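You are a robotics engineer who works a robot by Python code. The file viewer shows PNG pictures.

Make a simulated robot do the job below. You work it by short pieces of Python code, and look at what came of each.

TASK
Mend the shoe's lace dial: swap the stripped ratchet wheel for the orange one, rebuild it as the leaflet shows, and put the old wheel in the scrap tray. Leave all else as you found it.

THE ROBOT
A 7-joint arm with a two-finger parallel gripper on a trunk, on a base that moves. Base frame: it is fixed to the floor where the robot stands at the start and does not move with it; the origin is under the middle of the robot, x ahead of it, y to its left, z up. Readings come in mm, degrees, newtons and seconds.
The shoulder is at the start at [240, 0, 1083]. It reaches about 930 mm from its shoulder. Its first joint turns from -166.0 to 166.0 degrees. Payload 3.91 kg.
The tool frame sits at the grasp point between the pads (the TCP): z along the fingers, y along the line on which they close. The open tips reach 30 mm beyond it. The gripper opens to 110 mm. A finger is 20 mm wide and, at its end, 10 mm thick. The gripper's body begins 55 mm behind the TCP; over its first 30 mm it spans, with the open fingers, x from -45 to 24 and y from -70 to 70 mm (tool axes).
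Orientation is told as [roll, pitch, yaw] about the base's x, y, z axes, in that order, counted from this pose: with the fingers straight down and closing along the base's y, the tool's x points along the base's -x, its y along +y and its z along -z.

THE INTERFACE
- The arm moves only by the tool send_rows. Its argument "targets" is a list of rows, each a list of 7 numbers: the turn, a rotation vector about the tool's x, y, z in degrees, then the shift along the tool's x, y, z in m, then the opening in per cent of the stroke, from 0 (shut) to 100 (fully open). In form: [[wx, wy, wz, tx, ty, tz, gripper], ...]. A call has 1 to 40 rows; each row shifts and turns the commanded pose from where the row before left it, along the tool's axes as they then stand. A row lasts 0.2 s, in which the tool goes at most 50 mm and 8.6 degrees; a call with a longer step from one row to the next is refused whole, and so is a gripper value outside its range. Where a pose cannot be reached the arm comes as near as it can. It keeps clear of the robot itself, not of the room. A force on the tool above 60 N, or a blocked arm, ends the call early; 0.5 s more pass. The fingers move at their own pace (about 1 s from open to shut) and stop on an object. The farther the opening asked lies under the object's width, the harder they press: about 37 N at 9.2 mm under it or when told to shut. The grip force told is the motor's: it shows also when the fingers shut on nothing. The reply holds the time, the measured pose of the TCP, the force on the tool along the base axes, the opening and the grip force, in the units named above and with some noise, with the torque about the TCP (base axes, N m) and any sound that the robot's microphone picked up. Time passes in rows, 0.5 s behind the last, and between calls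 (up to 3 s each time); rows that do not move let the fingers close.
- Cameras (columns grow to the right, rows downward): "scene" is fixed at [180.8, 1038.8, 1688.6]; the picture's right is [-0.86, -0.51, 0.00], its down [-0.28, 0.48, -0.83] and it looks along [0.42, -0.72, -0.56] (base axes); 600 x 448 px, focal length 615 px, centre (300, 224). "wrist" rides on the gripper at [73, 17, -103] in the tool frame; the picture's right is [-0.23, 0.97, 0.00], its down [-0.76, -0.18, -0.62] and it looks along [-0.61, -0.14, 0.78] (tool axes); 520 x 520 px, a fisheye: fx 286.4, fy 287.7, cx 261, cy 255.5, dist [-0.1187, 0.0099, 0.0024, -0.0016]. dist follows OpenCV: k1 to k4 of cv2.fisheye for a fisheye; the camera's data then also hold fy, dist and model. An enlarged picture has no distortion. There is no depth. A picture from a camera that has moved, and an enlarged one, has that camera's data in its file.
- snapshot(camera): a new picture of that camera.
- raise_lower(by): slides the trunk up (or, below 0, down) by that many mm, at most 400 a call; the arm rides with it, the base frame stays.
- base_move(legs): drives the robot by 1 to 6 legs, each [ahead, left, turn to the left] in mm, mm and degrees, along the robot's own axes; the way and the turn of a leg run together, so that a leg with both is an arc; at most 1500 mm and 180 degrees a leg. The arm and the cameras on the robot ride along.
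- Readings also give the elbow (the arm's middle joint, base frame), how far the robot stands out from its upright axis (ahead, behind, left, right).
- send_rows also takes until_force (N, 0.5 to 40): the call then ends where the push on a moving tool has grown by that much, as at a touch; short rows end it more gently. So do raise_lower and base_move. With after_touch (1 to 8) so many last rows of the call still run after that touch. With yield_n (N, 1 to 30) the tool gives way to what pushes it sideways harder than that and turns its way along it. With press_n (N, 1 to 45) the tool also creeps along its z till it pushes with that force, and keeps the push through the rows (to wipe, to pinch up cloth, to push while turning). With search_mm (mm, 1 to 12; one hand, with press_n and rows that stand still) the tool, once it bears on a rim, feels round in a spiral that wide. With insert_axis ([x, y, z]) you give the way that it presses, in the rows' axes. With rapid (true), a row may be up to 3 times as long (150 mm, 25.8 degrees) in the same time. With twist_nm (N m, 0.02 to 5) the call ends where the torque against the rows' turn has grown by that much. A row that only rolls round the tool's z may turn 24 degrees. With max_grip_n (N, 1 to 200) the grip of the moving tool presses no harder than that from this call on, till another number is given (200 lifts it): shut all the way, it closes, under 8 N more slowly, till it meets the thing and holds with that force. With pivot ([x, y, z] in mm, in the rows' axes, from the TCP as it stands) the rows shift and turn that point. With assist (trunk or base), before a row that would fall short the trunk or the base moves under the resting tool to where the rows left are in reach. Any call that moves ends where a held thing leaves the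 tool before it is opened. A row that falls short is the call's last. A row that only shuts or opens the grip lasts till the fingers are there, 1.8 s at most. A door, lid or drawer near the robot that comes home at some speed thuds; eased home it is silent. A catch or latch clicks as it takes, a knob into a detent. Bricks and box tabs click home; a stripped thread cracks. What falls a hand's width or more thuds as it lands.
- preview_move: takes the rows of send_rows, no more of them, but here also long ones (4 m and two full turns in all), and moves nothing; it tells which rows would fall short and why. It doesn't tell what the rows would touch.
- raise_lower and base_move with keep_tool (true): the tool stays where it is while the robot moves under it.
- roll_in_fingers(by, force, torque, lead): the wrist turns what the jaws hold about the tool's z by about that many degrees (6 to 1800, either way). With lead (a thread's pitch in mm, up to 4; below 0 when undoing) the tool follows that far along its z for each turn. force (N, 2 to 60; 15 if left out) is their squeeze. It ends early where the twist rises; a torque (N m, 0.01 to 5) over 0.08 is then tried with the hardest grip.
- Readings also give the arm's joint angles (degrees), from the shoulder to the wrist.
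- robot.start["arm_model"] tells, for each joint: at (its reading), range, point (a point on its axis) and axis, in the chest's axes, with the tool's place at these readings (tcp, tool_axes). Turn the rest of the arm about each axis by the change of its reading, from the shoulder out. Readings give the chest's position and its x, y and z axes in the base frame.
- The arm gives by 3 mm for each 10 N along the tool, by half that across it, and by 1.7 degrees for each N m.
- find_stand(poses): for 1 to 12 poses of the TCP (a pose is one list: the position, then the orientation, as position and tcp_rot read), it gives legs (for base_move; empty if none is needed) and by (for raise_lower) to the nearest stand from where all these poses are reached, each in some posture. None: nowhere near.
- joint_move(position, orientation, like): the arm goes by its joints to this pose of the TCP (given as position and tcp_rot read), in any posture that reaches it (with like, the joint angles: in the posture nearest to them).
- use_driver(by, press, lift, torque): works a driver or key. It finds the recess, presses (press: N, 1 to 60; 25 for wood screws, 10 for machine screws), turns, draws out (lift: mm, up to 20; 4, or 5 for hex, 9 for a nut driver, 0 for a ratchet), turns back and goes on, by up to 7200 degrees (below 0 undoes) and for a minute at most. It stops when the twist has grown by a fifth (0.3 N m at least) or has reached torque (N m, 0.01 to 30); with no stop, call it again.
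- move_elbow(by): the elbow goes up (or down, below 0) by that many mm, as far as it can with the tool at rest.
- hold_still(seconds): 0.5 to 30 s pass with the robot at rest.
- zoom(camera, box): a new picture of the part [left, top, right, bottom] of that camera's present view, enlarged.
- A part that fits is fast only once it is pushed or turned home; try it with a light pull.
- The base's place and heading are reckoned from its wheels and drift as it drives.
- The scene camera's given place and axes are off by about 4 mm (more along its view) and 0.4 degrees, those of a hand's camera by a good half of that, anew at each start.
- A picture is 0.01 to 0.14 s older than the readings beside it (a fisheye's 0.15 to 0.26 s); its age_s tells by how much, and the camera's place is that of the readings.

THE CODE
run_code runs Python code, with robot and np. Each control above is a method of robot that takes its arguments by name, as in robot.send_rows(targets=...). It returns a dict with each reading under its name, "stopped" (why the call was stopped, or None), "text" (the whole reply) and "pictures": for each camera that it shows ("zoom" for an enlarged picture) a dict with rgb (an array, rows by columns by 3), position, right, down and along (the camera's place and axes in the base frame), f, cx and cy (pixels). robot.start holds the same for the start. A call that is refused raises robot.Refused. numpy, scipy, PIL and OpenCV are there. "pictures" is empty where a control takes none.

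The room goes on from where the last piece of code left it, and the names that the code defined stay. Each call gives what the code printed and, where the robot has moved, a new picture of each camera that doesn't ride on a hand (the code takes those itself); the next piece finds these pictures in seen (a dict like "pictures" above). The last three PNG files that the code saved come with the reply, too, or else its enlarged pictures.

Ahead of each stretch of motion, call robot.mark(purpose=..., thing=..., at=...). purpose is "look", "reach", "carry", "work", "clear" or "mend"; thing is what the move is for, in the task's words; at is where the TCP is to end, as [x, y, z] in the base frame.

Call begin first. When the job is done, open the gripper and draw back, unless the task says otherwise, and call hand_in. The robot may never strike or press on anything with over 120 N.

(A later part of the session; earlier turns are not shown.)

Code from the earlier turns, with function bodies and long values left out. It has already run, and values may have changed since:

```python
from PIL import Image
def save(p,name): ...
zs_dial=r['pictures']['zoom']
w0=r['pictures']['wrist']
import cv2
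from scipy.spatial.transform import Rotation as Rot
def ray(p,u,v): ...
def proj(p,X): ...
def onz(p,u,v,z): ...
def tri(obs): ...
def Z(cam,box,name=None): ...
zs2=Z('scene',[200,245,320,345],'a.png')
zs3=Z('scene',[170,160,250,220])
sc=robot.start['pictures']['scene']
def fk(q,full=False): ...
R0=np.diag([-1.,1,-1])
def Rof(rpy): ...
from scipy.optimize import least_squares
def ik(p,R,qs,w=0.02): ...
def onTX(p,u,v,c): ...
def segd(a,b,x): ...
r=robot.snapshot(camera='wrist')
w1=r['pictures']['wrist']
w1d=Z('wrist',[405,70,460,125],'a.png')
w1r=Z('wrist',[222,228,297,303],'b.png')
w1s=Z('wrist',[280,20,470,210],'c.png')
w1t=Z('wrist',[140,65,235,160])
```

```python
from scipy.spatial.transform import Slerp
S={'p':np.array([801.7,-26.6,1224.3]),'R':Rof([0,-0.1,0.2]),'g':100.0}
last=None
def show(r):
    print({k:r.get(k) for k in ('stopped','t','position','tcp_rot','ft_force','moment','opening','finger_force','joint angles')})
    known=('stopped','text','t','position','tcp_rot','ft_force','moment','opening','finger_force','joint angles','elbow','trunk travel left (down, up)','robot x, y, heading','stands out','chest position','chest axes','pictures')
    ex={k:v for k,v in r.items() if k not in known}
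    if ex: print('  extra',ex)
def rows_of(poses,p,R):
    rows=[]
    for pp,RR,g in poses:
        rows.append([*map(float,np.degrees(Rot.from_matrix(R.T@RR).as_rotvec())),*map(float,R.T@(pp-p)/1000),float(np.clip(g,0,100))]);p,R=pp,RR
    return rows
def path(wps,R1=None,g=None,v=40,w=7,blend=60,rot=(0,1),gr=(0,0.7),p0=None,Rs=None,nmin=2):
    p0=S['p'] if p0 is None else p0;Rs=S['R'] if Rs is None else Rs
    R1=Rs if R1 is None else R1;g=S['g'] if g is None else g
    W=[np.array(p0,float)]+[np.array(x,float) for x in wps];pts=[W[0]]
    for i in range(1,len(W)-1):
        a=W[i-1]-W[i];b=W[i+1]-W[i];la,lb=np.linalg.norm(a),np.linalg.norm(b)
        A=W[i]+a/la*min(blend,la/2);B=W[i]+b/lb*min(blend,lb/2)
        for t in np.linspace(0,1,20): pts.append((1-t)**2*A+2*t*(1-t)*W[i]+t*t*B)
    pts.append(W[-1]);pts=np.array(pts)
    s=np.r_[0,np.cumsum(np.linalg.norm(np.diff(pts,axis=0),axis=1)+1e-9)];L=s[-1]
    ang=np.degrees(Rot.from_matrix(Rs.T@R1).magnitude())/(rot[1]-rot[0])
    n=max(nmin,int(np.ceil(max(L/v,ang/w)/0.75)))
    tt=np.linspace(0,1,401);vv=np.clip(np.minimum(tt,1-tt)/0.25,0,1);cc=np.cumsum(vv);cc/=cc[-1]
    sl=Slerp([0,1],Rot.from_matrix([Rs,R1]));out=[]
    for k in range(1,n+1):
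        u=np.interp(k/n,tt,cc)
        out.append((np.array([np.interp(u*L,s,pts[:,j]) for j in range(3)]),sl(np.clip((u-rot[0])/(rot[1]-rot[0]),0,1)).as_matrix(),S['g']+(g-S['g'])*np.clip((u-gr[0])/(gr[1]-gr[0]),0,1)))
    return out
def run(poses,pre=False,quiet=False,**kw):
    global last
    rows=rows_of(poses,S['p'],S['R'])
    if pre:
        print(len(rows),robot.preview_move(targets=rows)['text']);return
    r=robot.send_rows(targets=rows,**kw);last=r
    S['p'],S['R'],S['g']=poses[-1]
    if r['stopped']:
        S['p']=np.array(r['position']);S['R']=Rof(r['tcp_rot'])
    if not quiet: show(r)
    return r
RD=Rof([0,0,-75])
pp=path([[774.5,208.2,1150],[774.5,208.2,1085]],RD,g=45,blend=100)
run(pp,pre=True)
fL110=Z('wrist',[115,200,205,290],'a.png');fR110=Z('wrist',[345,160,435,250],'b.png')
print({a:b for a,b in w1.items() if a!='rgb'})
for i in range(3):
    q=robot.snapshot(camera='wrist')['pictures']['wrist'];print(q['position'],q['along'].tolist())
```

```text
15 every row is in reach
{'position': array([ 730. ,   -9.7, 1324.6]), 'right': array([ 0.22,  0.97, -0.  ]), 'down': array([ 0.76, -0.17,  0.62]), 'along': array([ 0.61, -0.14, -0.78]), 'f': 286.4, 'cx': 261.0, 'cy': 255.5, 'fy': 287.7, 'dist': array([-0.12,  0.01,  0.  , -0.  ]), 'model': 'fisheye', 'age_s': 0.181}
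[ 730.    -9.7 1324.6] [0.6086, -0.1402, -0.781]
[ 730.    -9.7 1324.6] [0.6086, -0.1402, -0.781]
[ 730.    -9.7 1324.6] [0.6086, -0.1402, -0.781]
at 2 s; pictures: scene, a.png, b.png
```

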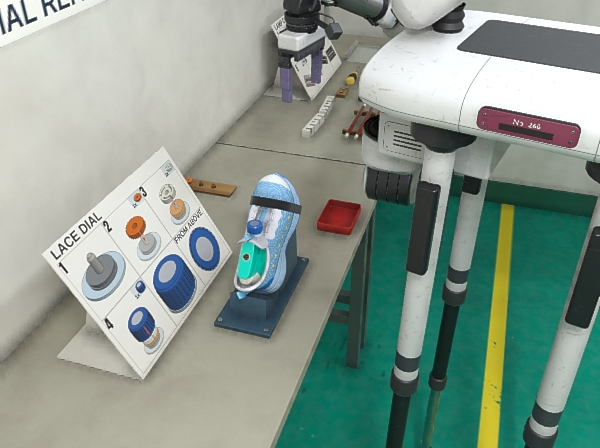

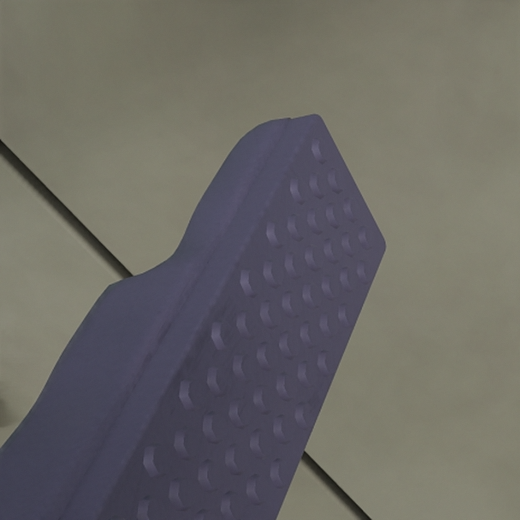

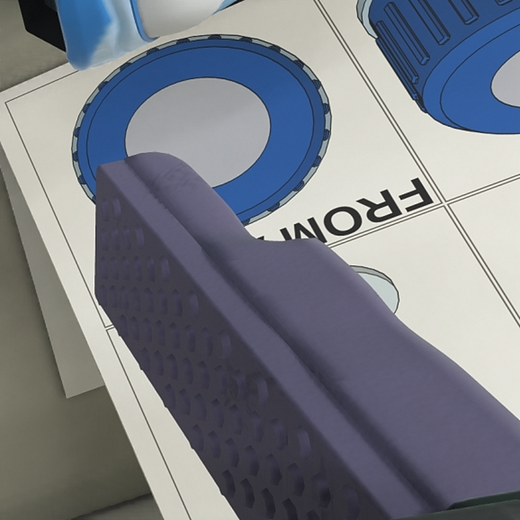

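```python
robot.mark(purpose='reach',thing='lace dial cap',at=[774.5,208.2,1022])
r=run(pp)
w2=robot.snapshot(camera='wrist')['pictures']['wrist'];save(w2,'a.png')
def camtool(p,r):
    R=Rof(r['tcp_rot']);return R.T@(p['position']-np.array(r['position'])),R.T@p['right'],R.T@p['down'],R.T@p['along']
np.set_printoptions(precision=4)
print(camtool(w2,r));print(camtool(w0,robot.start));print(camtool(robot.start['pictures']['wrist'],robot.start))
print(r['pictures'].keys())
if 'wrist' in r['pictures']: print(camtool(r['pictures']['wrist'],r))
np.set_printoptions(precision=2)
def ZW(X,h=45,name=None):
    w=robot.snapshot(camera='wrist')['pictures']['wrist'];u,v=proj(w,X)[0]
    return Z('wrist',[u-h,v-h,u+h,v+h],name)
def ZS(X,h=37,name=None):
    u,v=proj(sc,X)[0]
    return Z('scene',[u-h*4/3,v-h,u+h*4/3,v+h],name)
w2d=ZW([774.5,208.2,1006],55,'b.png');s2=ZS([774.5,208.2,1035],37,'c.png')
print(proj(w2d,[774.5,208.2,1006.3]))
```

```text
{'stopped': None, 't': 5.9, 'position': [774.7, 207.5, 1084.7], 'tcp_rot': [-0.3, -0.1, -74.6], 'ft_force': [-0.6, -0.1, -0.5], 'moment': [-0.01, -0.01, 0.04], 'opening': 48.8, 'finger_force': 0.0, 'joint angles': [34.9, 111.1, -58.3, 133.3, -52.8, 96.4, 1.5]}
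  extra {"joints allow a turn about the tool's z of": [180.0, -180.0]}
(array([  73.4864,   17.4789, -101.1213]), array([-0.2297,  0.9732, -0.0028]), array([-0.7598, -0.181 , -0.6243]), array([-0.6081, -0.1412,  0.7811]))
(array([  72.8219,   17.0434, -102.1874]), array([-0.226 ,  0.9742, -0.002 ]), array([-0.7615, -0.178 , -0.6234]), array([-0.6075, -0.1394,  0.782 ]))
(array([  72.8219,   17.0434, -102.1874]), array([-0.226 ,  0.9742, -0.002 ]), array([-0.7615, -0.178 , -0.6234]), array([-0.6075, -0.1394,  0.782 ]))
dict_keys([])
[[261.87 288.78]]
at 6 s; pictures: scene, a.png, b.png, c.png
```

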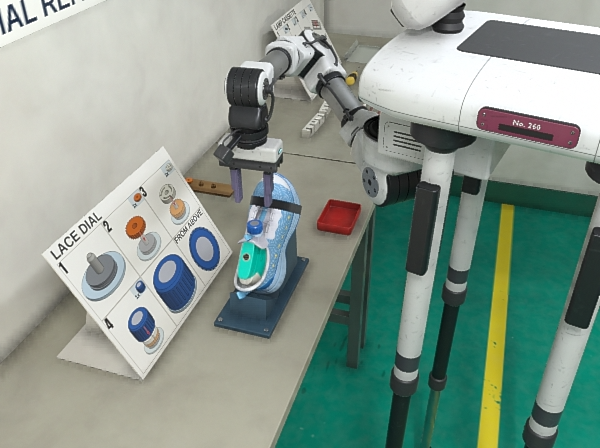

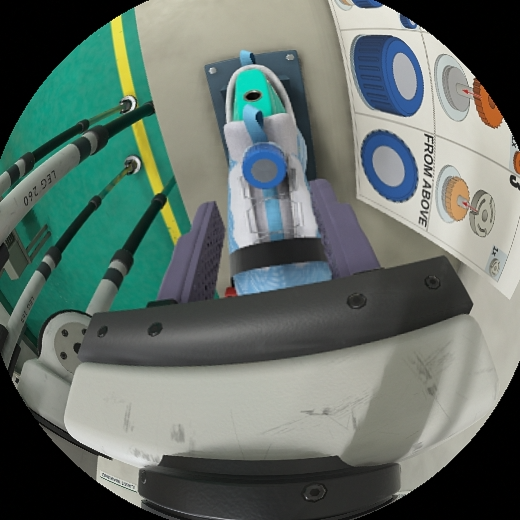

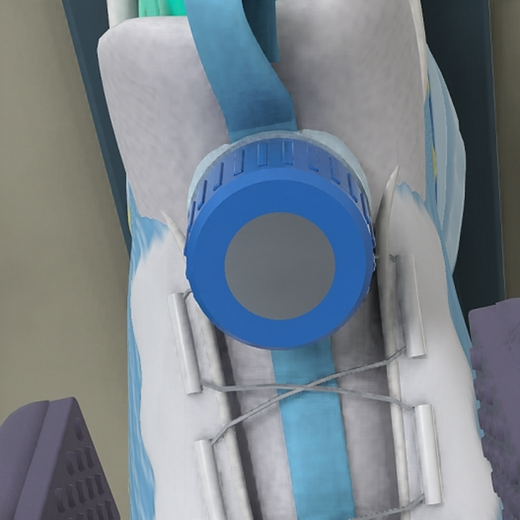

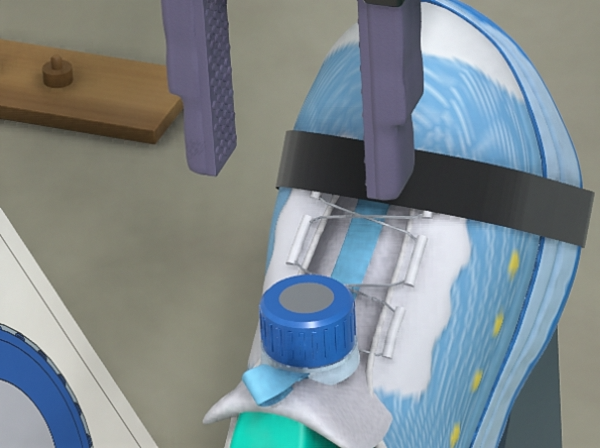

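```python
a_=np.radians(13.1);e_=np.arcsin(0.7815)
CR=np.array([-np.sin(a_),np.cos(a_),0]);CA=np.array([-np.cos(e_)*np.cos(a_),-np.cos(e_)*np.sin(a_),np.sin(e_)]);CD=np.cross(CA,CR)
CM=np.stack([CR,CD,CA],1);CP=np.array([73.0,17.0,-102.6])
def tcam(p,dC=None):
    q=dict(p);q.update(position=CP+(DC if dC is None else dC),right=CR,down=CD,along=CA);return q
DC=np.zeros(3)
def toolpose(p):
    M=np.stack([p['right'],p['down'],p['along']],1);R=Rot.from_matrix(M@CM.T).as_matrix()
    return p['position']-R@CP,R
def rpy(R): return Rot.from_matrix(R@R0).as_euler('xyz',degrees=True)
for i in range(4):
    q=robot.snapshot(camera='wrist')['pictures']['wrist'];p_,R_=toolpose(q);print(p_,rpy(R_))
p_,R_=toolpose(w2);print('w2',p_,rpy(R_))
p_,R_=toolpose(w1);print('w1',p_,rpy(R_))
p_,R_=toolpose(w0);print('w0',p_,rpy(R_))
print(proj(tcam(fL110),[[10,-55,30],[-10,-55,30]]),proj(tcam(fR110),[[10,55,30],[-10,55,30]]))
fL49=Z('wrist',[165,185,255,275],'a.png');fR49=Z('wrist',[275,165,365,255],'b.png')
print(proj(tcam(fL49),[[10,-24.4,30],[-10,-24.4,30]]),proj(tcam(fR49),[[10,24.4,30],[-10,24.4,30]]))
s2f=ZS([774.5,208.2,1060],19,'c.png')
p_,R_=toolpose(q)
print(proj(s2f,[p_+R_@np.array(x) for x in [[10,24.4,30],[-10,24.4,30],[10,-24.4,30]]]))
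```

```text
[ 775.09  208.03 1083.26] [ -0.15  -0.17 -74.78]
[ 775.09  208.03 1083.26] [ -0.15  -0.17 -74.78]
[ 775.09  208.03 1083.26] [ -0.15  -0.17 -74.78]
[ 775.09  208.03 1083.26] [ -0.15  -0.17 -74.78]
w2 [ 775.09  208.03 1083.26] [ -0.15  -0.17 -74.78]
w1 [ 803.12  -26.57 1222.06] [-0.04 -0.04  0.16]
w0 [ 479.06  -50.79 1224.03] [-0.08 -0.08  0.04]
[[298.42 126.22]
 [370.58 262.45]] [[ 74.15 179.12]
 [ 73.92 313.66]]
[[284.78 126.34]
 [347.95 291.76]] [[149.98 145.15]
 [175.38 318.99]]
[[140.26 268.7 ]
 [181.07 207.03]
 [422.04 309.66]]
at 6 s; pictures: a.png, b.png, c.png
```

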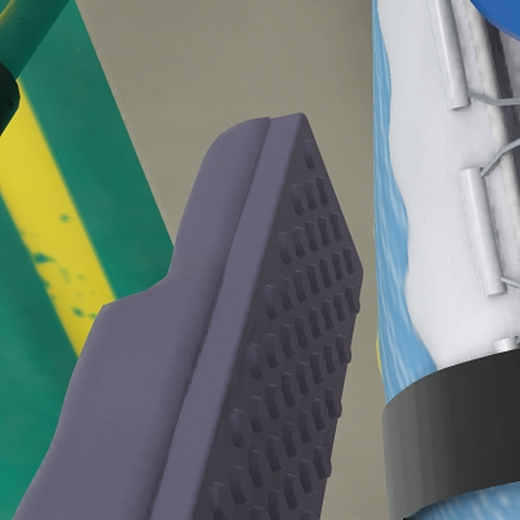

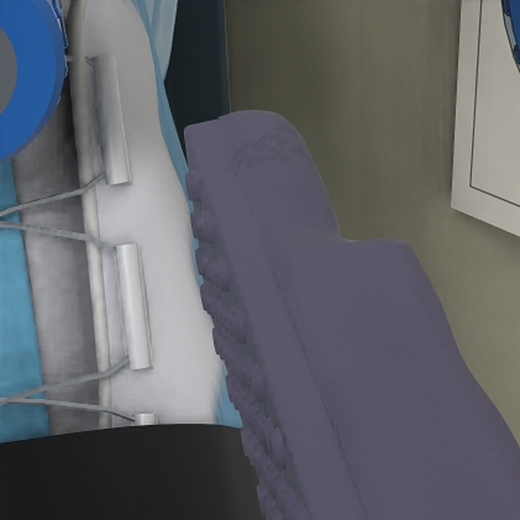

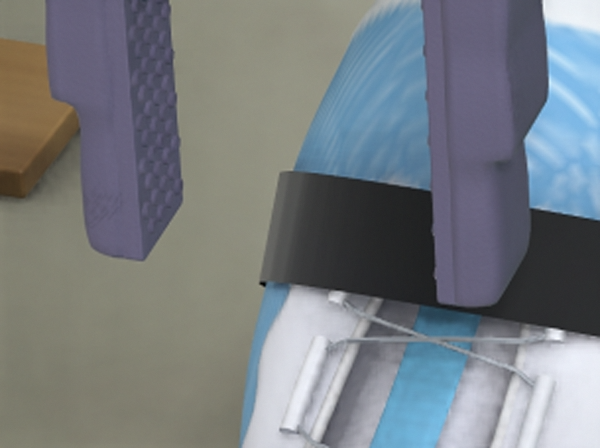

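```python
obsF=[(fL110,1,-1,110,318,113),(fL110,-1,-1,110,387,246),(fR110,1,1,110,96,166),(fR110,-1,1,110,96,298),(fL49,1,-1,48.8,304,112),(fL49,-1,-1,48.8,364,272),(fR49,1,1,48.8,184,127)]
def tc(p,c):
    M=Rot.from_rotvec(np.radians(c[3:6])).as_matrix()@CM
    q=dict(p);q.update(position=CP+c[:3],right=M[:,0],down=M[:,1],along=M[:,2]);return q
def resF(x):
    e=[]
    for p,sx,sy,o,u,v in obsF:
        e+=list((proj(tc(p,x),[sx*(10+x[7]),sy*(o/2+x[6]),30])[0]-[u,v])/1.5)
    return np.r_[e,x[:3]/2.5,x[3:6]/0.22,x[6]/1,x[7]/0.3]
s=least_squares(resF,np.zeros(8));print(s.x,s.fun);print(np.sqrt(np.diag(np.linalg.inv(s.jac.T@s.jac))));CAL=s.x[:6].copy()
for i in range(5):
    r=robot.hold_still(seconds=0.5);q=robot.snapshot(camera='wrist')['pictures']['wrist'];p_,R_=toolpose(q)
    print(r['position'],r['tcp_rot'],r['opening'],r['ft_force'],r['chest position'],'|',p_,rpy(R_), r['joint angles'])
```

```text
[-0.07 -2.38 -2.49  0.08 -0.03  0.05  1.   -0.21] [ 0.04  0.02 -0.2  -0.07  0.69  0.02 -0.61 -0.24  0.12 -0.33  0.07  0.54 -0.22  0.07 -0.03 -0.95 -1.    0.35 -0.13  0.21  1.   -0.71]
[0.58 0.53 0.62 0.17 0.21 0.11 0.17 0.08]
[774.9, 207.2, 1084.9] [-0.3, -0.1, -74.6] 48.8 [-0.2, -0.8, 0.1] [463.1, 21.7, 1083.1] | [ 775.39  207.84 1083.46] [ -0.13  -0.18 -74.73] [35.0, 111.2, -58.3, 133.3, -52.8, 96.5, 1.4]
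[774.9, 207.2, 1084.9] [-0.3, -0.1, -74.6] 48.8 [-0.1, -0.8, -0.1] [463.1, 21.7, 1083.1] | [ 775.4   207.84 1083.46] [ -0.13  -0.18 -74.72] [35.0, 111.2, -58.3, 133.3, -52.8, 96.5, 1.4]
[774.9, 207.2, 1084.9] [-0.3, -0.1, -74.6] 48.8 [0.5, -1.1, 0.2] [463.1, 21.7, 1083.1] | [ 775.4   207.84 1083.46] [ -0.13  -0.18 -74.72] [35.0, 111.2, -58.3, 133.3, -52.8, 96.5, 1.4]
[774.9, 207.2, 1084.9] [-0.3, -0.1, -74.6] 48.8 [-0.1, -0.3, 0.6] [463.1, 21.7, 1083.1] | [ 775.4   207.84 1083.46] [ -0.13  -0.18 -74.72] [35.0, 111.2, -58.3, 133.3, -52.8, 96.5, 1.4]
[774.9, 207.2, 1084.9] [-0.3, -0.1, -74.6] 48.8 [-0.3, -0.3, 0.7] [463.1, 21.7, 1083.1] | [ 775.4   207.84 1083.46] [ -0.13  -0.18 -74.72] [35.0, 111.2, -58.3, 133.3, -52.8, 96.5, 1.4]
at 8 s; pictures: scene
```

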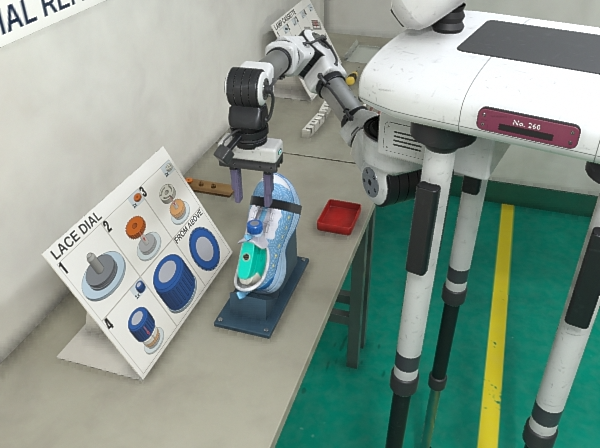

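```python
from scipy import ndimage as ndi
def wc(p):
    if 'position' in p and np.linalg.norm(p['position']-sc['position'])<1: 
        q=dict(p);q['position']=p['position']+DS;return q
    t,R=toolpose(p);q=tc(p,CAL)
    q.update(position=t+R@q['position'],right=R@q['right'],down=R@q['down'],along=R@q['along']);return q
DS=np.zeros(3)
def circ(c,rad,ang): return np.array(c)+np.stack([rad*np.cos(ang),rad*np.sin(ang),0*ang],1)
def edges(q,c,rad,feat,sign,win=2.0,angs=None,sig=1.0):
    F=ndi.gaussian_filter(feat(q['rgb'].astype(float)),sig);out=[]
    angs=np.radians(np.arange(0,360,4)) if angs is None else angs
    rr=np.linspace(rad-win,rad+win,121)
    for a in angs:
        uv=proj(q,np.array(c)+np.outer(rr,[np.cos(a),np.sin(a),0]))
        if uv.min()<1 or uv[:,0].max()>F.shape[1]-2 or uv[:,1].max()>F.shape[0]-2: continue
        f=ndi.map_coordinates(F,[uv[:,1],uv[:,0]],order=1);g=ndi.gaussian_filter1d(np.gradient(f),2);g=np.abs(g) if sign==0 else g*sign
        k=np.argmax(g)
        if 2<k<118: out.append(uv[k])
    return np.array(out)
def fitc(q,uv,z,rad=None):
    X=np.array([onz(q,u,v,z) for u,v in uv])[:,:2]
    A=np.c_[2*X,np.ones(len(X))];s0=np.linalg.lstsq(A,(X**2).sum(1),rcond=None)[0]
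    x0=[s0[0],s0[1],np.sqrt(s0[2]+s0[0]**2+s0[1]**2)]
    s=least_squares(lambda x:np.linalg.norm(X-x[:2],axis=1)-(x[2] if rad is None else rad),x0,loss='cauchy',f_scale=0.1)
    return np.array([s.x[0],s.x[1],z]),(s.x[2] if rad is None else rad),float(np.median(np.abs(s.fun)))
def findc(q,u,v,z,rad,feat,sign,win=2.0,angs=None,fix=False):
    c=onz(q,u,v,z);r0=rad
    for it in range(3):
        uv=edges(q,c,rad,feat,sign,win if it==0 else win*0.6,angs);c,rad,e=fitc(q,uv,z,r0 if fix else None)
    return c,rad,e
blue=lambda I:(I[...,2]-I[...,0])/(I.sum(2)+30)
def overlay(q,cs,name):
    im=np.ascontiguousarray(q['rgb'].astype(np.uint8));im=cv2.resize(im,None,fx=2,fy=2,interpolation=cv2.INTER_CUBIC)
    for c,rad in cs:
        for u,v in np.r_[proj(q,circ(c,rad,np.radians(np.arange(0,360,6)))),proj(q,c)]:
            cv2.circle(im,(int(round(2*u+.5)),int(round(2*v+.5))),1,(255,0,0),-1)
    Image.fromarray(im).save(name)
# local scene-camera correction from the fingertips
t2,R2=toolpose(w2)
def resS(x):
    q=dict(s2f);q['position']=s2f['position']+x
    return np.r_[(proj(q,[t2+R2@np.array(x) for x in [[9.8,25.4,30],[-9.8,25.4,30],[9.8,-25.4,30]]])-np.array([[143,262],[183,201],[437,305]])).ravel(),x/5]
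s=least_squares(resS,np.zeros(3));print(s.x,s.fun);DS=s.x
O=[]
for p,u,v in [(w1d,184,338),(w2d,280,266),(zs_dial,296,181)]:
    q=wc(p);c,rad,e=findc(q,u,v,1007,9.6,blue,1);print(c,rad,e);O.append((q,*proj(q,c)[0]))
print(tri(O),tri(O[:2]),tri(O[1:]))
X=tri(O)[0]
overlay(wc(w2d),[(X,9.6),(X-[0,0,2],16),(X-[0,0,18],16)],'a.png');overlay(wc(zs_dial),[(X,9.6),(X-[0,0,2],16),(X-[0,0,18],16)],'b.png')
```

```text
[ 1.79 -0.07 -1.64] [ 0.06 -0.07  0.08  0.5  -0.14 -0.42  0.36 -0.01 -0.33]
[ 776.19  206.85 1007.  ] 8.978312476008142 0.04191106878986517
[ 774.67  210.3  1007.  ] 8.895545637015035 0.019273629675903514
[ 773.41  211.01 1007.  ] 8.99125847032515 0.03125055028792634
(array([ 775.54,  208.71, 1004.56]), [1.0237622159125974, 0.9898742983740246, 0.43721078344752706]) (array([ 775.68,  208.97, 1003.99]), [0.946158891692024, 0.946158891692195]) (array([ 774.6 ,  209.67, 1005.72]), [0.1460441110848162, 0.1460441110847098])
at 8 s; pictures: a.png, b.png
```

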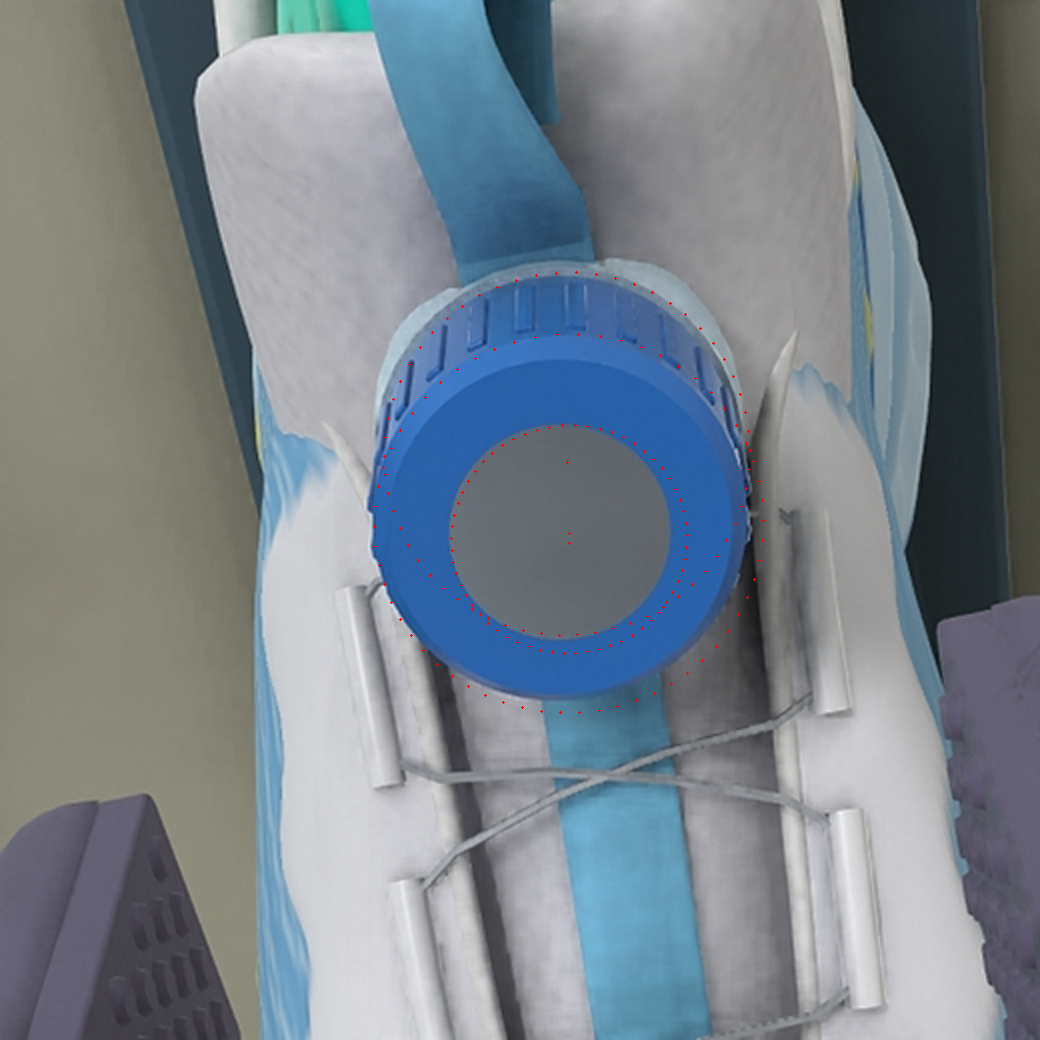

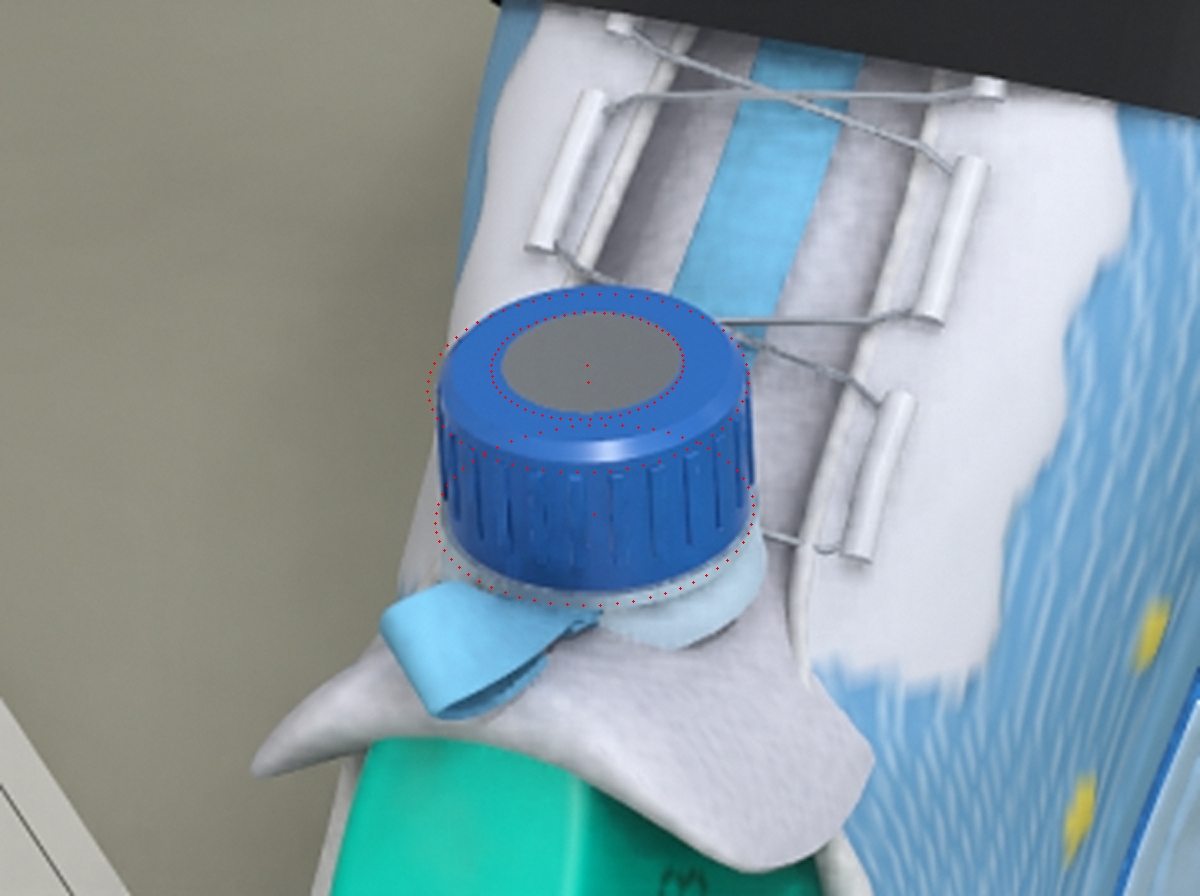

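```python
def sync():
    q=robot.snapshot(camera='wrist')['pictures']['wrist'];S['p'],S['R']=toolpose(q);return q
def where():
    q=robot.snapshot(camera='wrist')['pictures']['wrist'];p_,R_=toolpose(q);print('tool',p_,rpy(R_));return p_,R_
def still(n,g=None): return [(S['p'],S['R'],S['g'] if g is None else g)]*n
sync()
pp=path([[774.6,209.5,1022]],RD,v=20);r=run(pp+[pp[-1]]*2)
t3,R3=where()
w3d=ZW([774.6,209.5,1000],55,'a.png');s3=ZS([774.6,209.5,1005],25,'b.png')
q=wc(w3d);u,v=proj(q,[774.6,209.5,1005.2])[0]
c,rad,e=findc(q,u,v,1005.2,9,blue,1);print(c,rad,e)
o3=(q,*proj(q,c)[0]);print(tri([O[1],o3]),tri([O[2],o3]));print('in tool',R3.T@(c-t3))
```

```text
{'stopped': None, 't': 9.9, 'position': [775.2, 209.0, 1024.0], 'tcp_rot': [0.1, 0.3, -75.1], 'ft_force': [-0.3, -0.2, -0.1], 'moment': [-0.02, -0.01, 0.03], 'opening': 48.8, 'finger_force': 0.0, 'joint angles': [34.8, 108.1, -66.8, 139.2, -61.1, 90.2, 3.7]}
  extra {'mean force': [0.1, 0.34, 0.13], "joints allow a turn about the tool's z of": [170.0, -180.0]}
tool [ 775.2   209.83 1021.12] [  0.11   0.35 -75.31]
[ 775.2   208.43 1005.2 ] 9.019459632905471 0.0031626146029326563
(array([ 774.79,  211.75, 1010.61]), [0.21188934517187874, 0.21188934517194427]) (array([ 775.27,  208.33, 1004.85]), [0.11636314164037233, 0.11636314164024085])
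in tool [-1.46 -0.39 15.91]
at 10 s; pictures: scene, a.png, b.png
```

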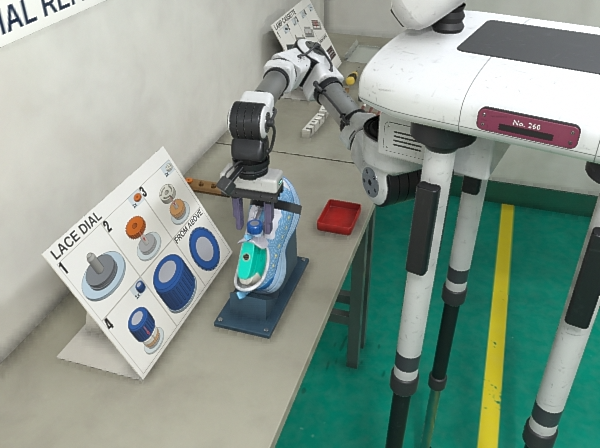

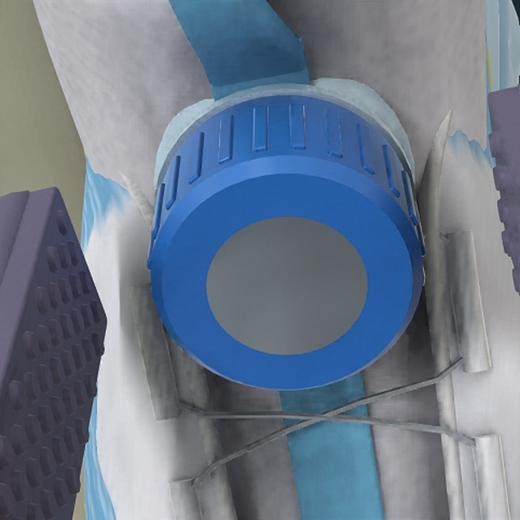

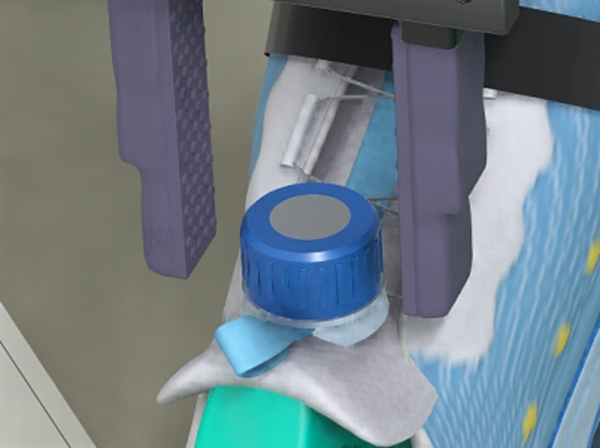

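```python
ref_open=robot.snapshot(camera='wrist')['pictures']['wrist']
sync()
tgt=S['p']+S['R']@np.array([-1.3,-0.38,-0.5])
r=run([(tgt,S['R'],33),(tgt,S['R'],25)]+[(tgt,S['R'],0)]*3,max_grip_n=35)
t4,R4=where()
BOX=[205,150,315,260]
w4d=Z('wrist',BOX,'a.png');s4=ZS([774.6,209.5,1005],25,'b.png')
def captool(p,z=15.9):
    t,R=toolpose(p);q=wc(p);X=t+R@np.array([0,0,z]);u,v=proj(q,X)[0]
    c,rad,e=findc(q,u,v,X[2],9,blue,1,win=3);c=q['position']+(c-q['position'])*9/rad
    return c,R.T@(c-t),e
print(captool(w4d))
```

```text
{'stopped': None, 't': 11.9, 'position': [774.9, 207.2, 1022.4], 'tcp_rot': [0.0, 0.2, -75.1], 'ft_force': [2.4, -2.7, -0.7], 'moment': [-0.01, 0.03, 0.01], 'opening': 29.9, 'finger_force': 35.9, 'joint angles': [35.0, 108.1, -66.8, 139.3, -61.0, 90.3, 3.6]}
  extra {'mean force': [0.22, -0.22, 0.03], "joints allow a turn about the tool's z of": [170.0, -180.0], 'heard': 'pop'}
tool [ 775.79  209.23 1022.04] [  0.13   0.17 -75.33]
(array([ 775.8 ,  209.44, 1006.74]), array([ 0.15,  0.03, 15.31]), 0.0010438625804756185)
at 12 s; pictures: scene, a.png, b.png
```

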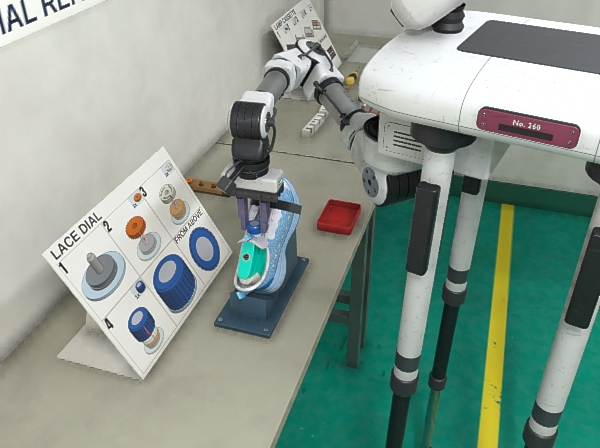

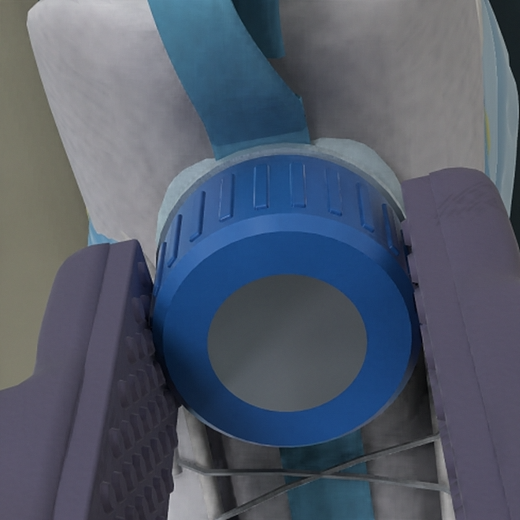

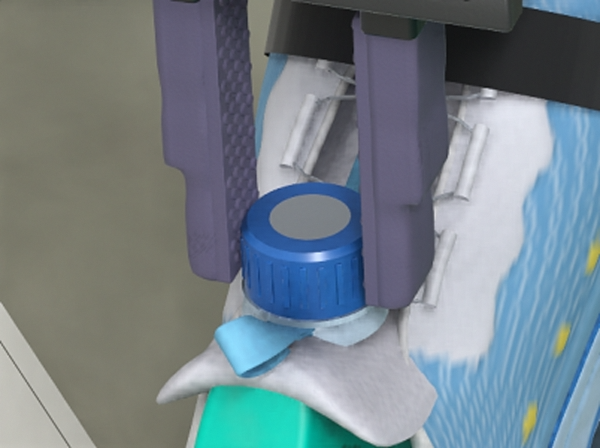

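```python
ref_cap=robot.snapshot(camera='wrist')['pictures']['wrist']
S['p']=np.array([775.0,208.7,1022.0]);S['R']=RD.copy();P_CAP=S['p'].copy()
robot.mark(purpose='work',thing='lace dial cap',at=[775,208.7,1034])
r=run(path([P_CAP+[0,0,12]],v=3),until_force=30)
where()
w5d=Z('wrist',BOX,'a.png');s5=ZS([774.6,209.5,1005],25,'b.png');print(captool(w5d))
ref_cap12=robot.snapshot(camera='wrist')['pictures']['wrist']
BOX2=[185,100,335,250];w5e=Z('wrist',BOX2)
```

```text
{'stopped': None, 't': 14.0, 'position': [773.6, 207.4, 1035.5], 'tcp_rot': [0.0, 0.3, -75.1], 'ft_force': [-0.2, 0.1, 1.1], 'moment': [0.01, -0.02, 0.0], 'opening': 29.9, 'finger_force': 36.5, 'joint angles': [35.3, 108.7, -64.6, 138.5, -59.0, 91.4, 3.3]}
  extra {"joints allow a turn about the tool's z of": [170.0, -180.0]}
tool [ 773.81  209.19 1034.39] [  0.18   0.36 -75.16]
(array([ 773.83,  209.35, 1018.93]), array([ 0.06,  0.01, 15.46]), 9.799746960936773e-05)
at 14 s; pictures: scene, a.png, b.png
```

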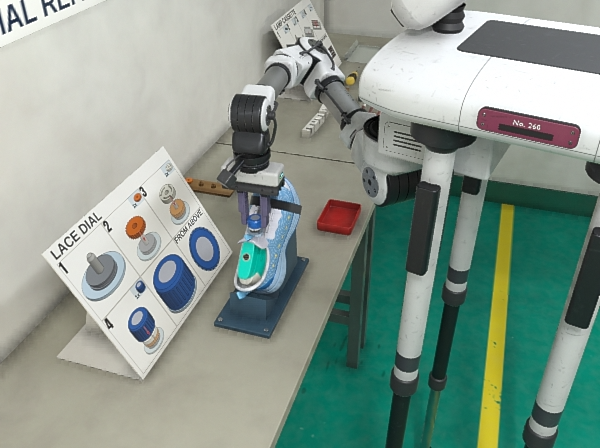

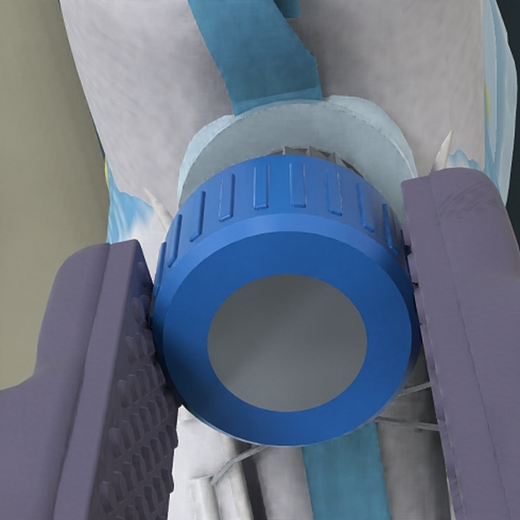

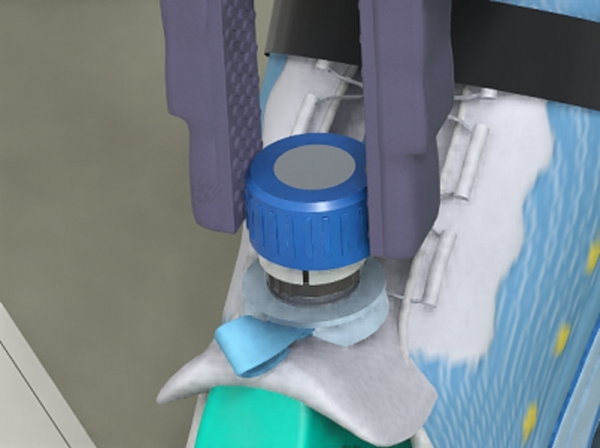

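```python
s5b=ZS([774.6,209.5,1000],12,'a.png')
print(np.array([[float(x) for x in np.r_[S['p']]]]))
```

```text
[[ 775.   208.7 1034. ]]
at 14 s; pictures: a.png
```

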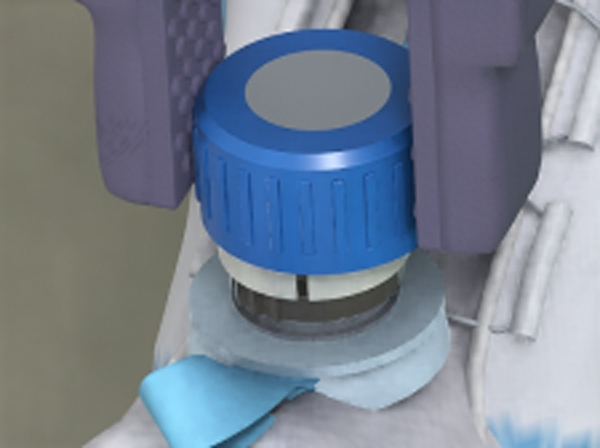

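```python
a,b=wc(w1r),wc(zs3)
PW=tri([(a,323,391),(b,140,146)])[0];PG2=tri([(a,278,321),(b,232,161)])[0];PG1=tri([(a,230,249),(b,324,176)])[0]
print(PW,PG2,PG1,tri([(a,80,129),(b,503,193)]),tri([(a,224,72),(b,446,267)]))
CS=PG1+(PG1-PW)/2;print(CS)
RR=Rof([0,0,5])
pp=path([[775,208.7,1115],[930,50,1115],[CS[0],CS[1],990],[CS[0],CS[1],875]],RR,blend=90,rot=(0.1,0.85))
rows=rows_of(pp,S['p'],S['R']);t=robot.preview_move(targets=rows)['text'];print(len(rows),t)
print(np.array([p[0] for p in pp[:10]]))
if t.startswith('every row'):
    robot.mark(purpose='carry',thing='lace dial cap',at=[float(CS[0]),float(CS[1]),846])
    r=run(pp+[pp[-1]]*2);t6,R6=where()
    w6=robot.snapshot(camera='wrist')['pictures']['wrist'];save(w6,'a.png')
    s6=ZS([774.6,209.5,995],12,'b.png');s6r=ZS([1140,-118,840],30,'c.png')
```

```text
[1221.13 -106.54  819.73] [1183.68 -114.83  819.92] [1147.23 -123.48  819.88] (array([1093.87, -162.29,  808.82]), [0.5983324653229247, 0.5983324653232149]) (array([1083.04, -110.27,  806.98]), [0.8203455116458211, 0.8203455116459984])
[1110.29 -131.96  819.96]
23 every row is in reach
[[ 775.    208.7  1037.54]
 [ 775.    208.7  1047.78]
 [ 775.    208.7  1064.71]
 [ 777.12  206.53 1087.86]
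 [ 793.27  190.   1106.35]
 [ 818.33  164.33 1113.81]
 [ 845.21  136.82 1115.  ]
 [ 872.11  109.27 1114.92]
 [ 898.97   81.83 1112.39]
 [ 925.56   54.74 1106.08]]
{'stopped': None, 't': 19.1, 'position': [1108.5, -133.7, 877.0], 'tcp_rot': [0.1, -0.2, 4.8], 'ft_force': [-0.2, 0.5, -0.1], 'moment': [0.05, -0.03, -0.02], 'opening': 29.9, 'finger_force': 36.5, 'joint angles': [60.3, 89.9, -90.3, 88.1, -90.1, 89.5, -156.8]}
  extra {'mean force': [-0.01, -0.16, 0.3], "joints allow a turn about the tool's z of": [330.0, -10.0]}
tool [1109.4  -132.7   876.24] [ 0.06 -0.2   4.72]
at 19 s; pictures: scene, a.png, b.png, c.png
```

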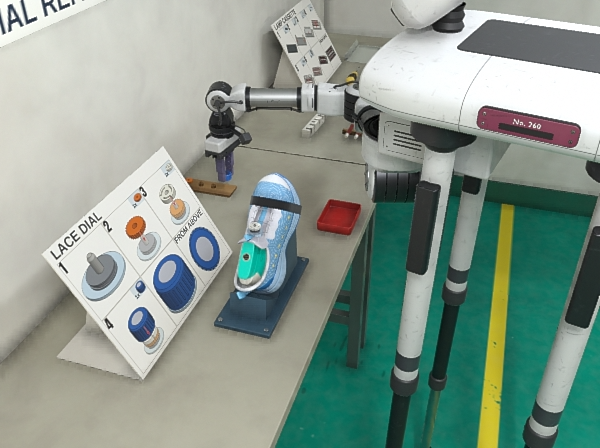

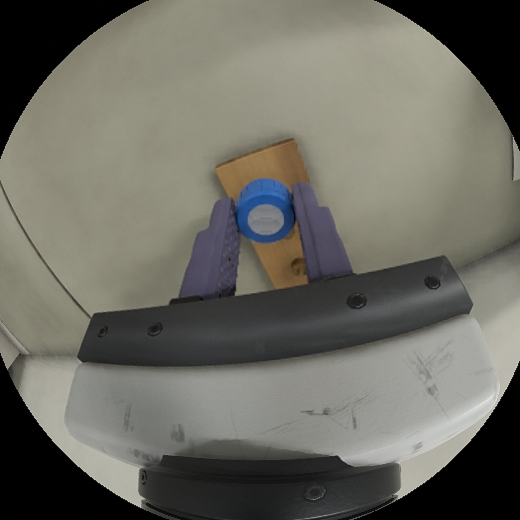

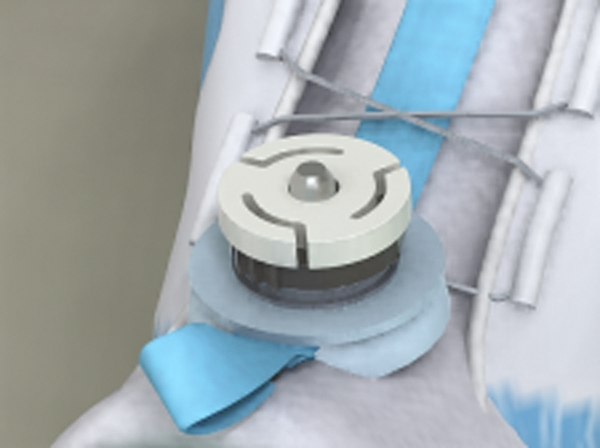

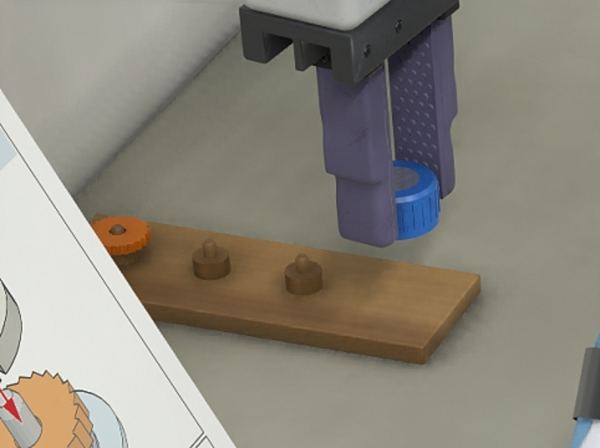

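```python
w6r=Z('wrist',[190,125,360,295],'a.png')
s6b=ZS([1125,-125,835],20,'b.png')
X=t6+R6@np.array([0,0,15.46])
print(proj(wc(s6b),X))
overlay(wc(s6b),[(X,9),(X-[0,0,17.5],15.5)],'b.png')
```

```text
[[366.53 131.13]]
at 19 s; pictures: a.png, b.png
```

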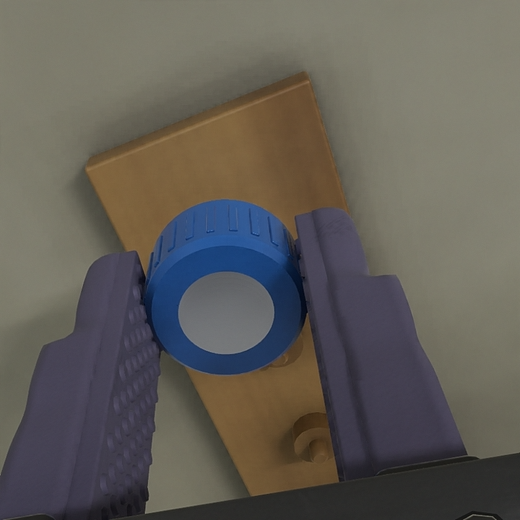

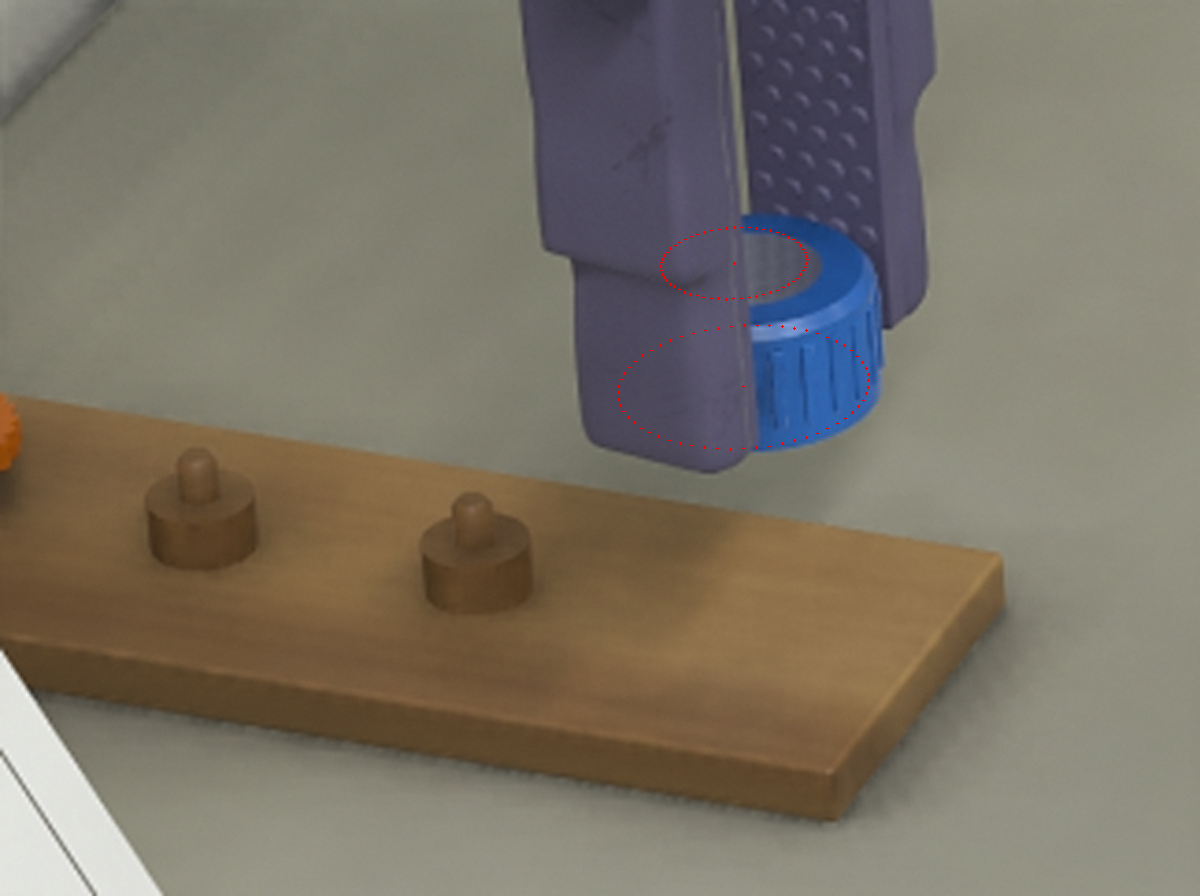

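```python
DSR=DS-sc['right']*1.6
def wr(p):
    q=dict(p);q['position']=p['position']+DSR;return q
a,b=wc(w6r),wr(s6b)
c1=tri([(a,85,170),(b,501,277)]);c2=tri([(a,309,80),(b,417,386)]);print(c1,c2)
p2=tri([(a,319,452),(b,98.5,226)]);print(p2)
zt=p2[0][2]
PG2=p2[0];PG1=onz(b,236,248.5,zt);print(PG1);PW=PG2+(PG2-PG1);print(PW,onz(wr(zs3),140,145,zt))
print((c1[0]+c2[0])/2, 2*PG1-PG2)
```

```text
(array([1097.73, -164.45,  806.53]), [0.42525839798240794, 0.4252583979827672]) (array([1085.01, -110.36,  806.55]), [0.575366412068457, 0.575366412068734])
(array([1185.34, -115.1 ,  819.96]), [0.42994415534068503, 0.4299441553408687])
[1149.1  -123.99  819.96]
[1221.58 -106.21  819.96] [1222.14 -105.74  819.96]
[1091.37 -137.4   806.54] [1112.86 -132.87  819.96]
at 19 s; pictures: none, as the robot has not moved
```

```python
def line(p1,steps,R=None,g=None,p0=None):
    p0=S['p'] if p0 is None else np.array(p0,float);p1=np.array(p1,float)
    return [(p0+(p1-p0)*(k+1)/steps,S['R'] if R is None else R,S['g'] if g is None else g) for k in range(steps)]
A=np.array([1114.5,-131.3,843.5])
r=run(line(A,7)+line(A-[0,0,10],12,p0=A),until_force=2.5);print(r['text'][:300])
t7,R7=where()
w7=Z('wrist',[190,125,360,295],'a.png');s7=ZS([1125,-125,835],20,'b.png');print(captool(w7))
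```

```text
{'stopped': "stopped in row 16: the force on the tool changed by as much as was asked; the commanded pose now lies on the row's line, as far along as the tool got", 't': 22.8, 'position': [1111.5, -133.3, 840.5], 'tcp_rot': [0.1, -0.2, 4.8], 'ft_force': [0.4, -0.8, 0.1], 'moment': [-0.03, -0.01, 0.0], 'opening': 29.9, 'finger_force': 36.9, 'joint angles': [59.7, 87.5, -92.9, 87.1, -92.4, 86.8, -157.0]}
  extra {"joints allow a turn about the tool's z of": [330.0, -10.0], 'stopped in row 16': "the force on the tool changed by as much as was asked; the commanded pose now lies on the row's line, as far along as the tool got"}
t: 22.8
position: [1111.5, -133.3, 840.5]
tcp_rot: [0.1, -0.2, 4.8]
ft_force: [0.4, -0.8, 0.1]
moment: [-0.03, -0.01, 0.0]
opening: 29.9
finger_force: 36.9
joint angles: [59.7, 87.5, -92.9, 87.1, -92.4, 86.8, -157.0]
elbow: [776.2, -267.2, 1065.1]
joints allow a turn about the tool's z of: [330.0, -
tool [1110.88 -132.18  838.78] [ 0.1  -0.08  4.7 ]
(array([1110.38, -132.13,  823.95]), array([ 0.52,  0.06, 14.82]), 0.027541013325690145)
at 23 s; pictures: scene, a.png, b.png
```

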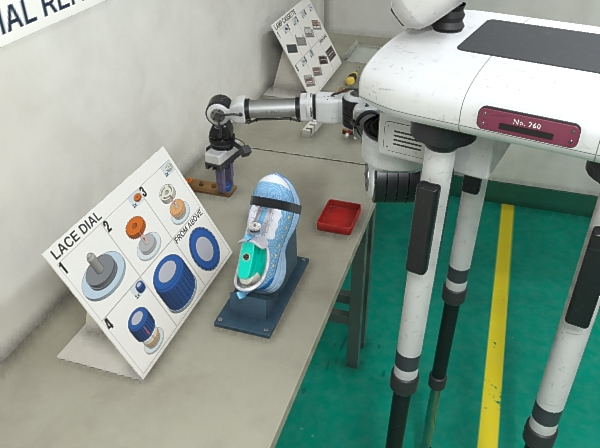

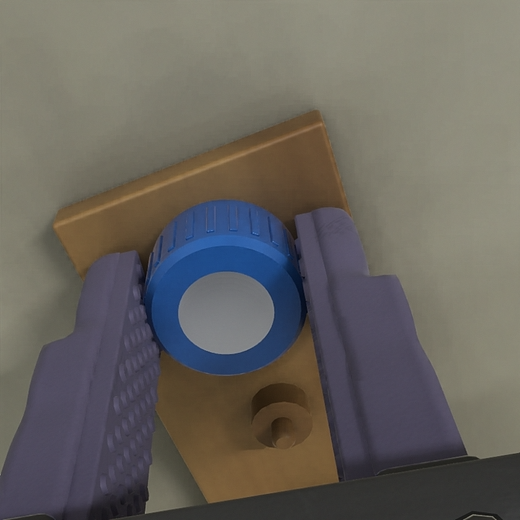

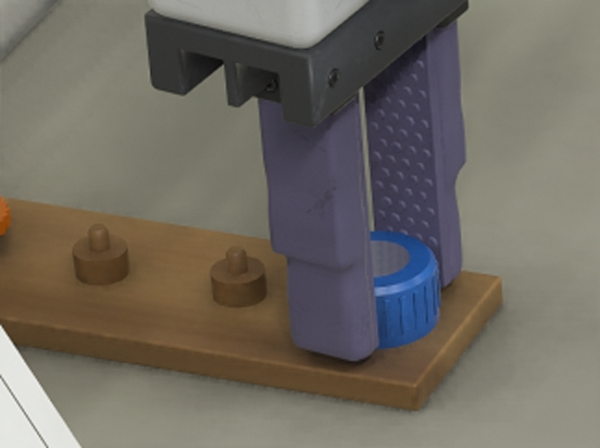

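```python
ref_caprack=robot.snapshot(camera='wrist')['pictures']['wrist'];P_CAPR=np.array([1111.2,-132.7,839.5])
w7p=Z('wrist',[240,215,325,300])
AXY=onz(O[2][0],O[2][1],O[2][2],1005.2);print(AXY)
def ax(z): return np.array([AXY[0],AXY[1],z])
overlay(wc(s6),[(ax(1002.3),1.7),(ax(998.7),13),(ax(993.7),13),(ax(989.5),11.3),(ax(986.7),17)],'a.png')
save(w7p,'b.png')
```

```text
[ 774.98  208.9  1005.2 ]
at 23 s; pictures: a.png, b.png
```

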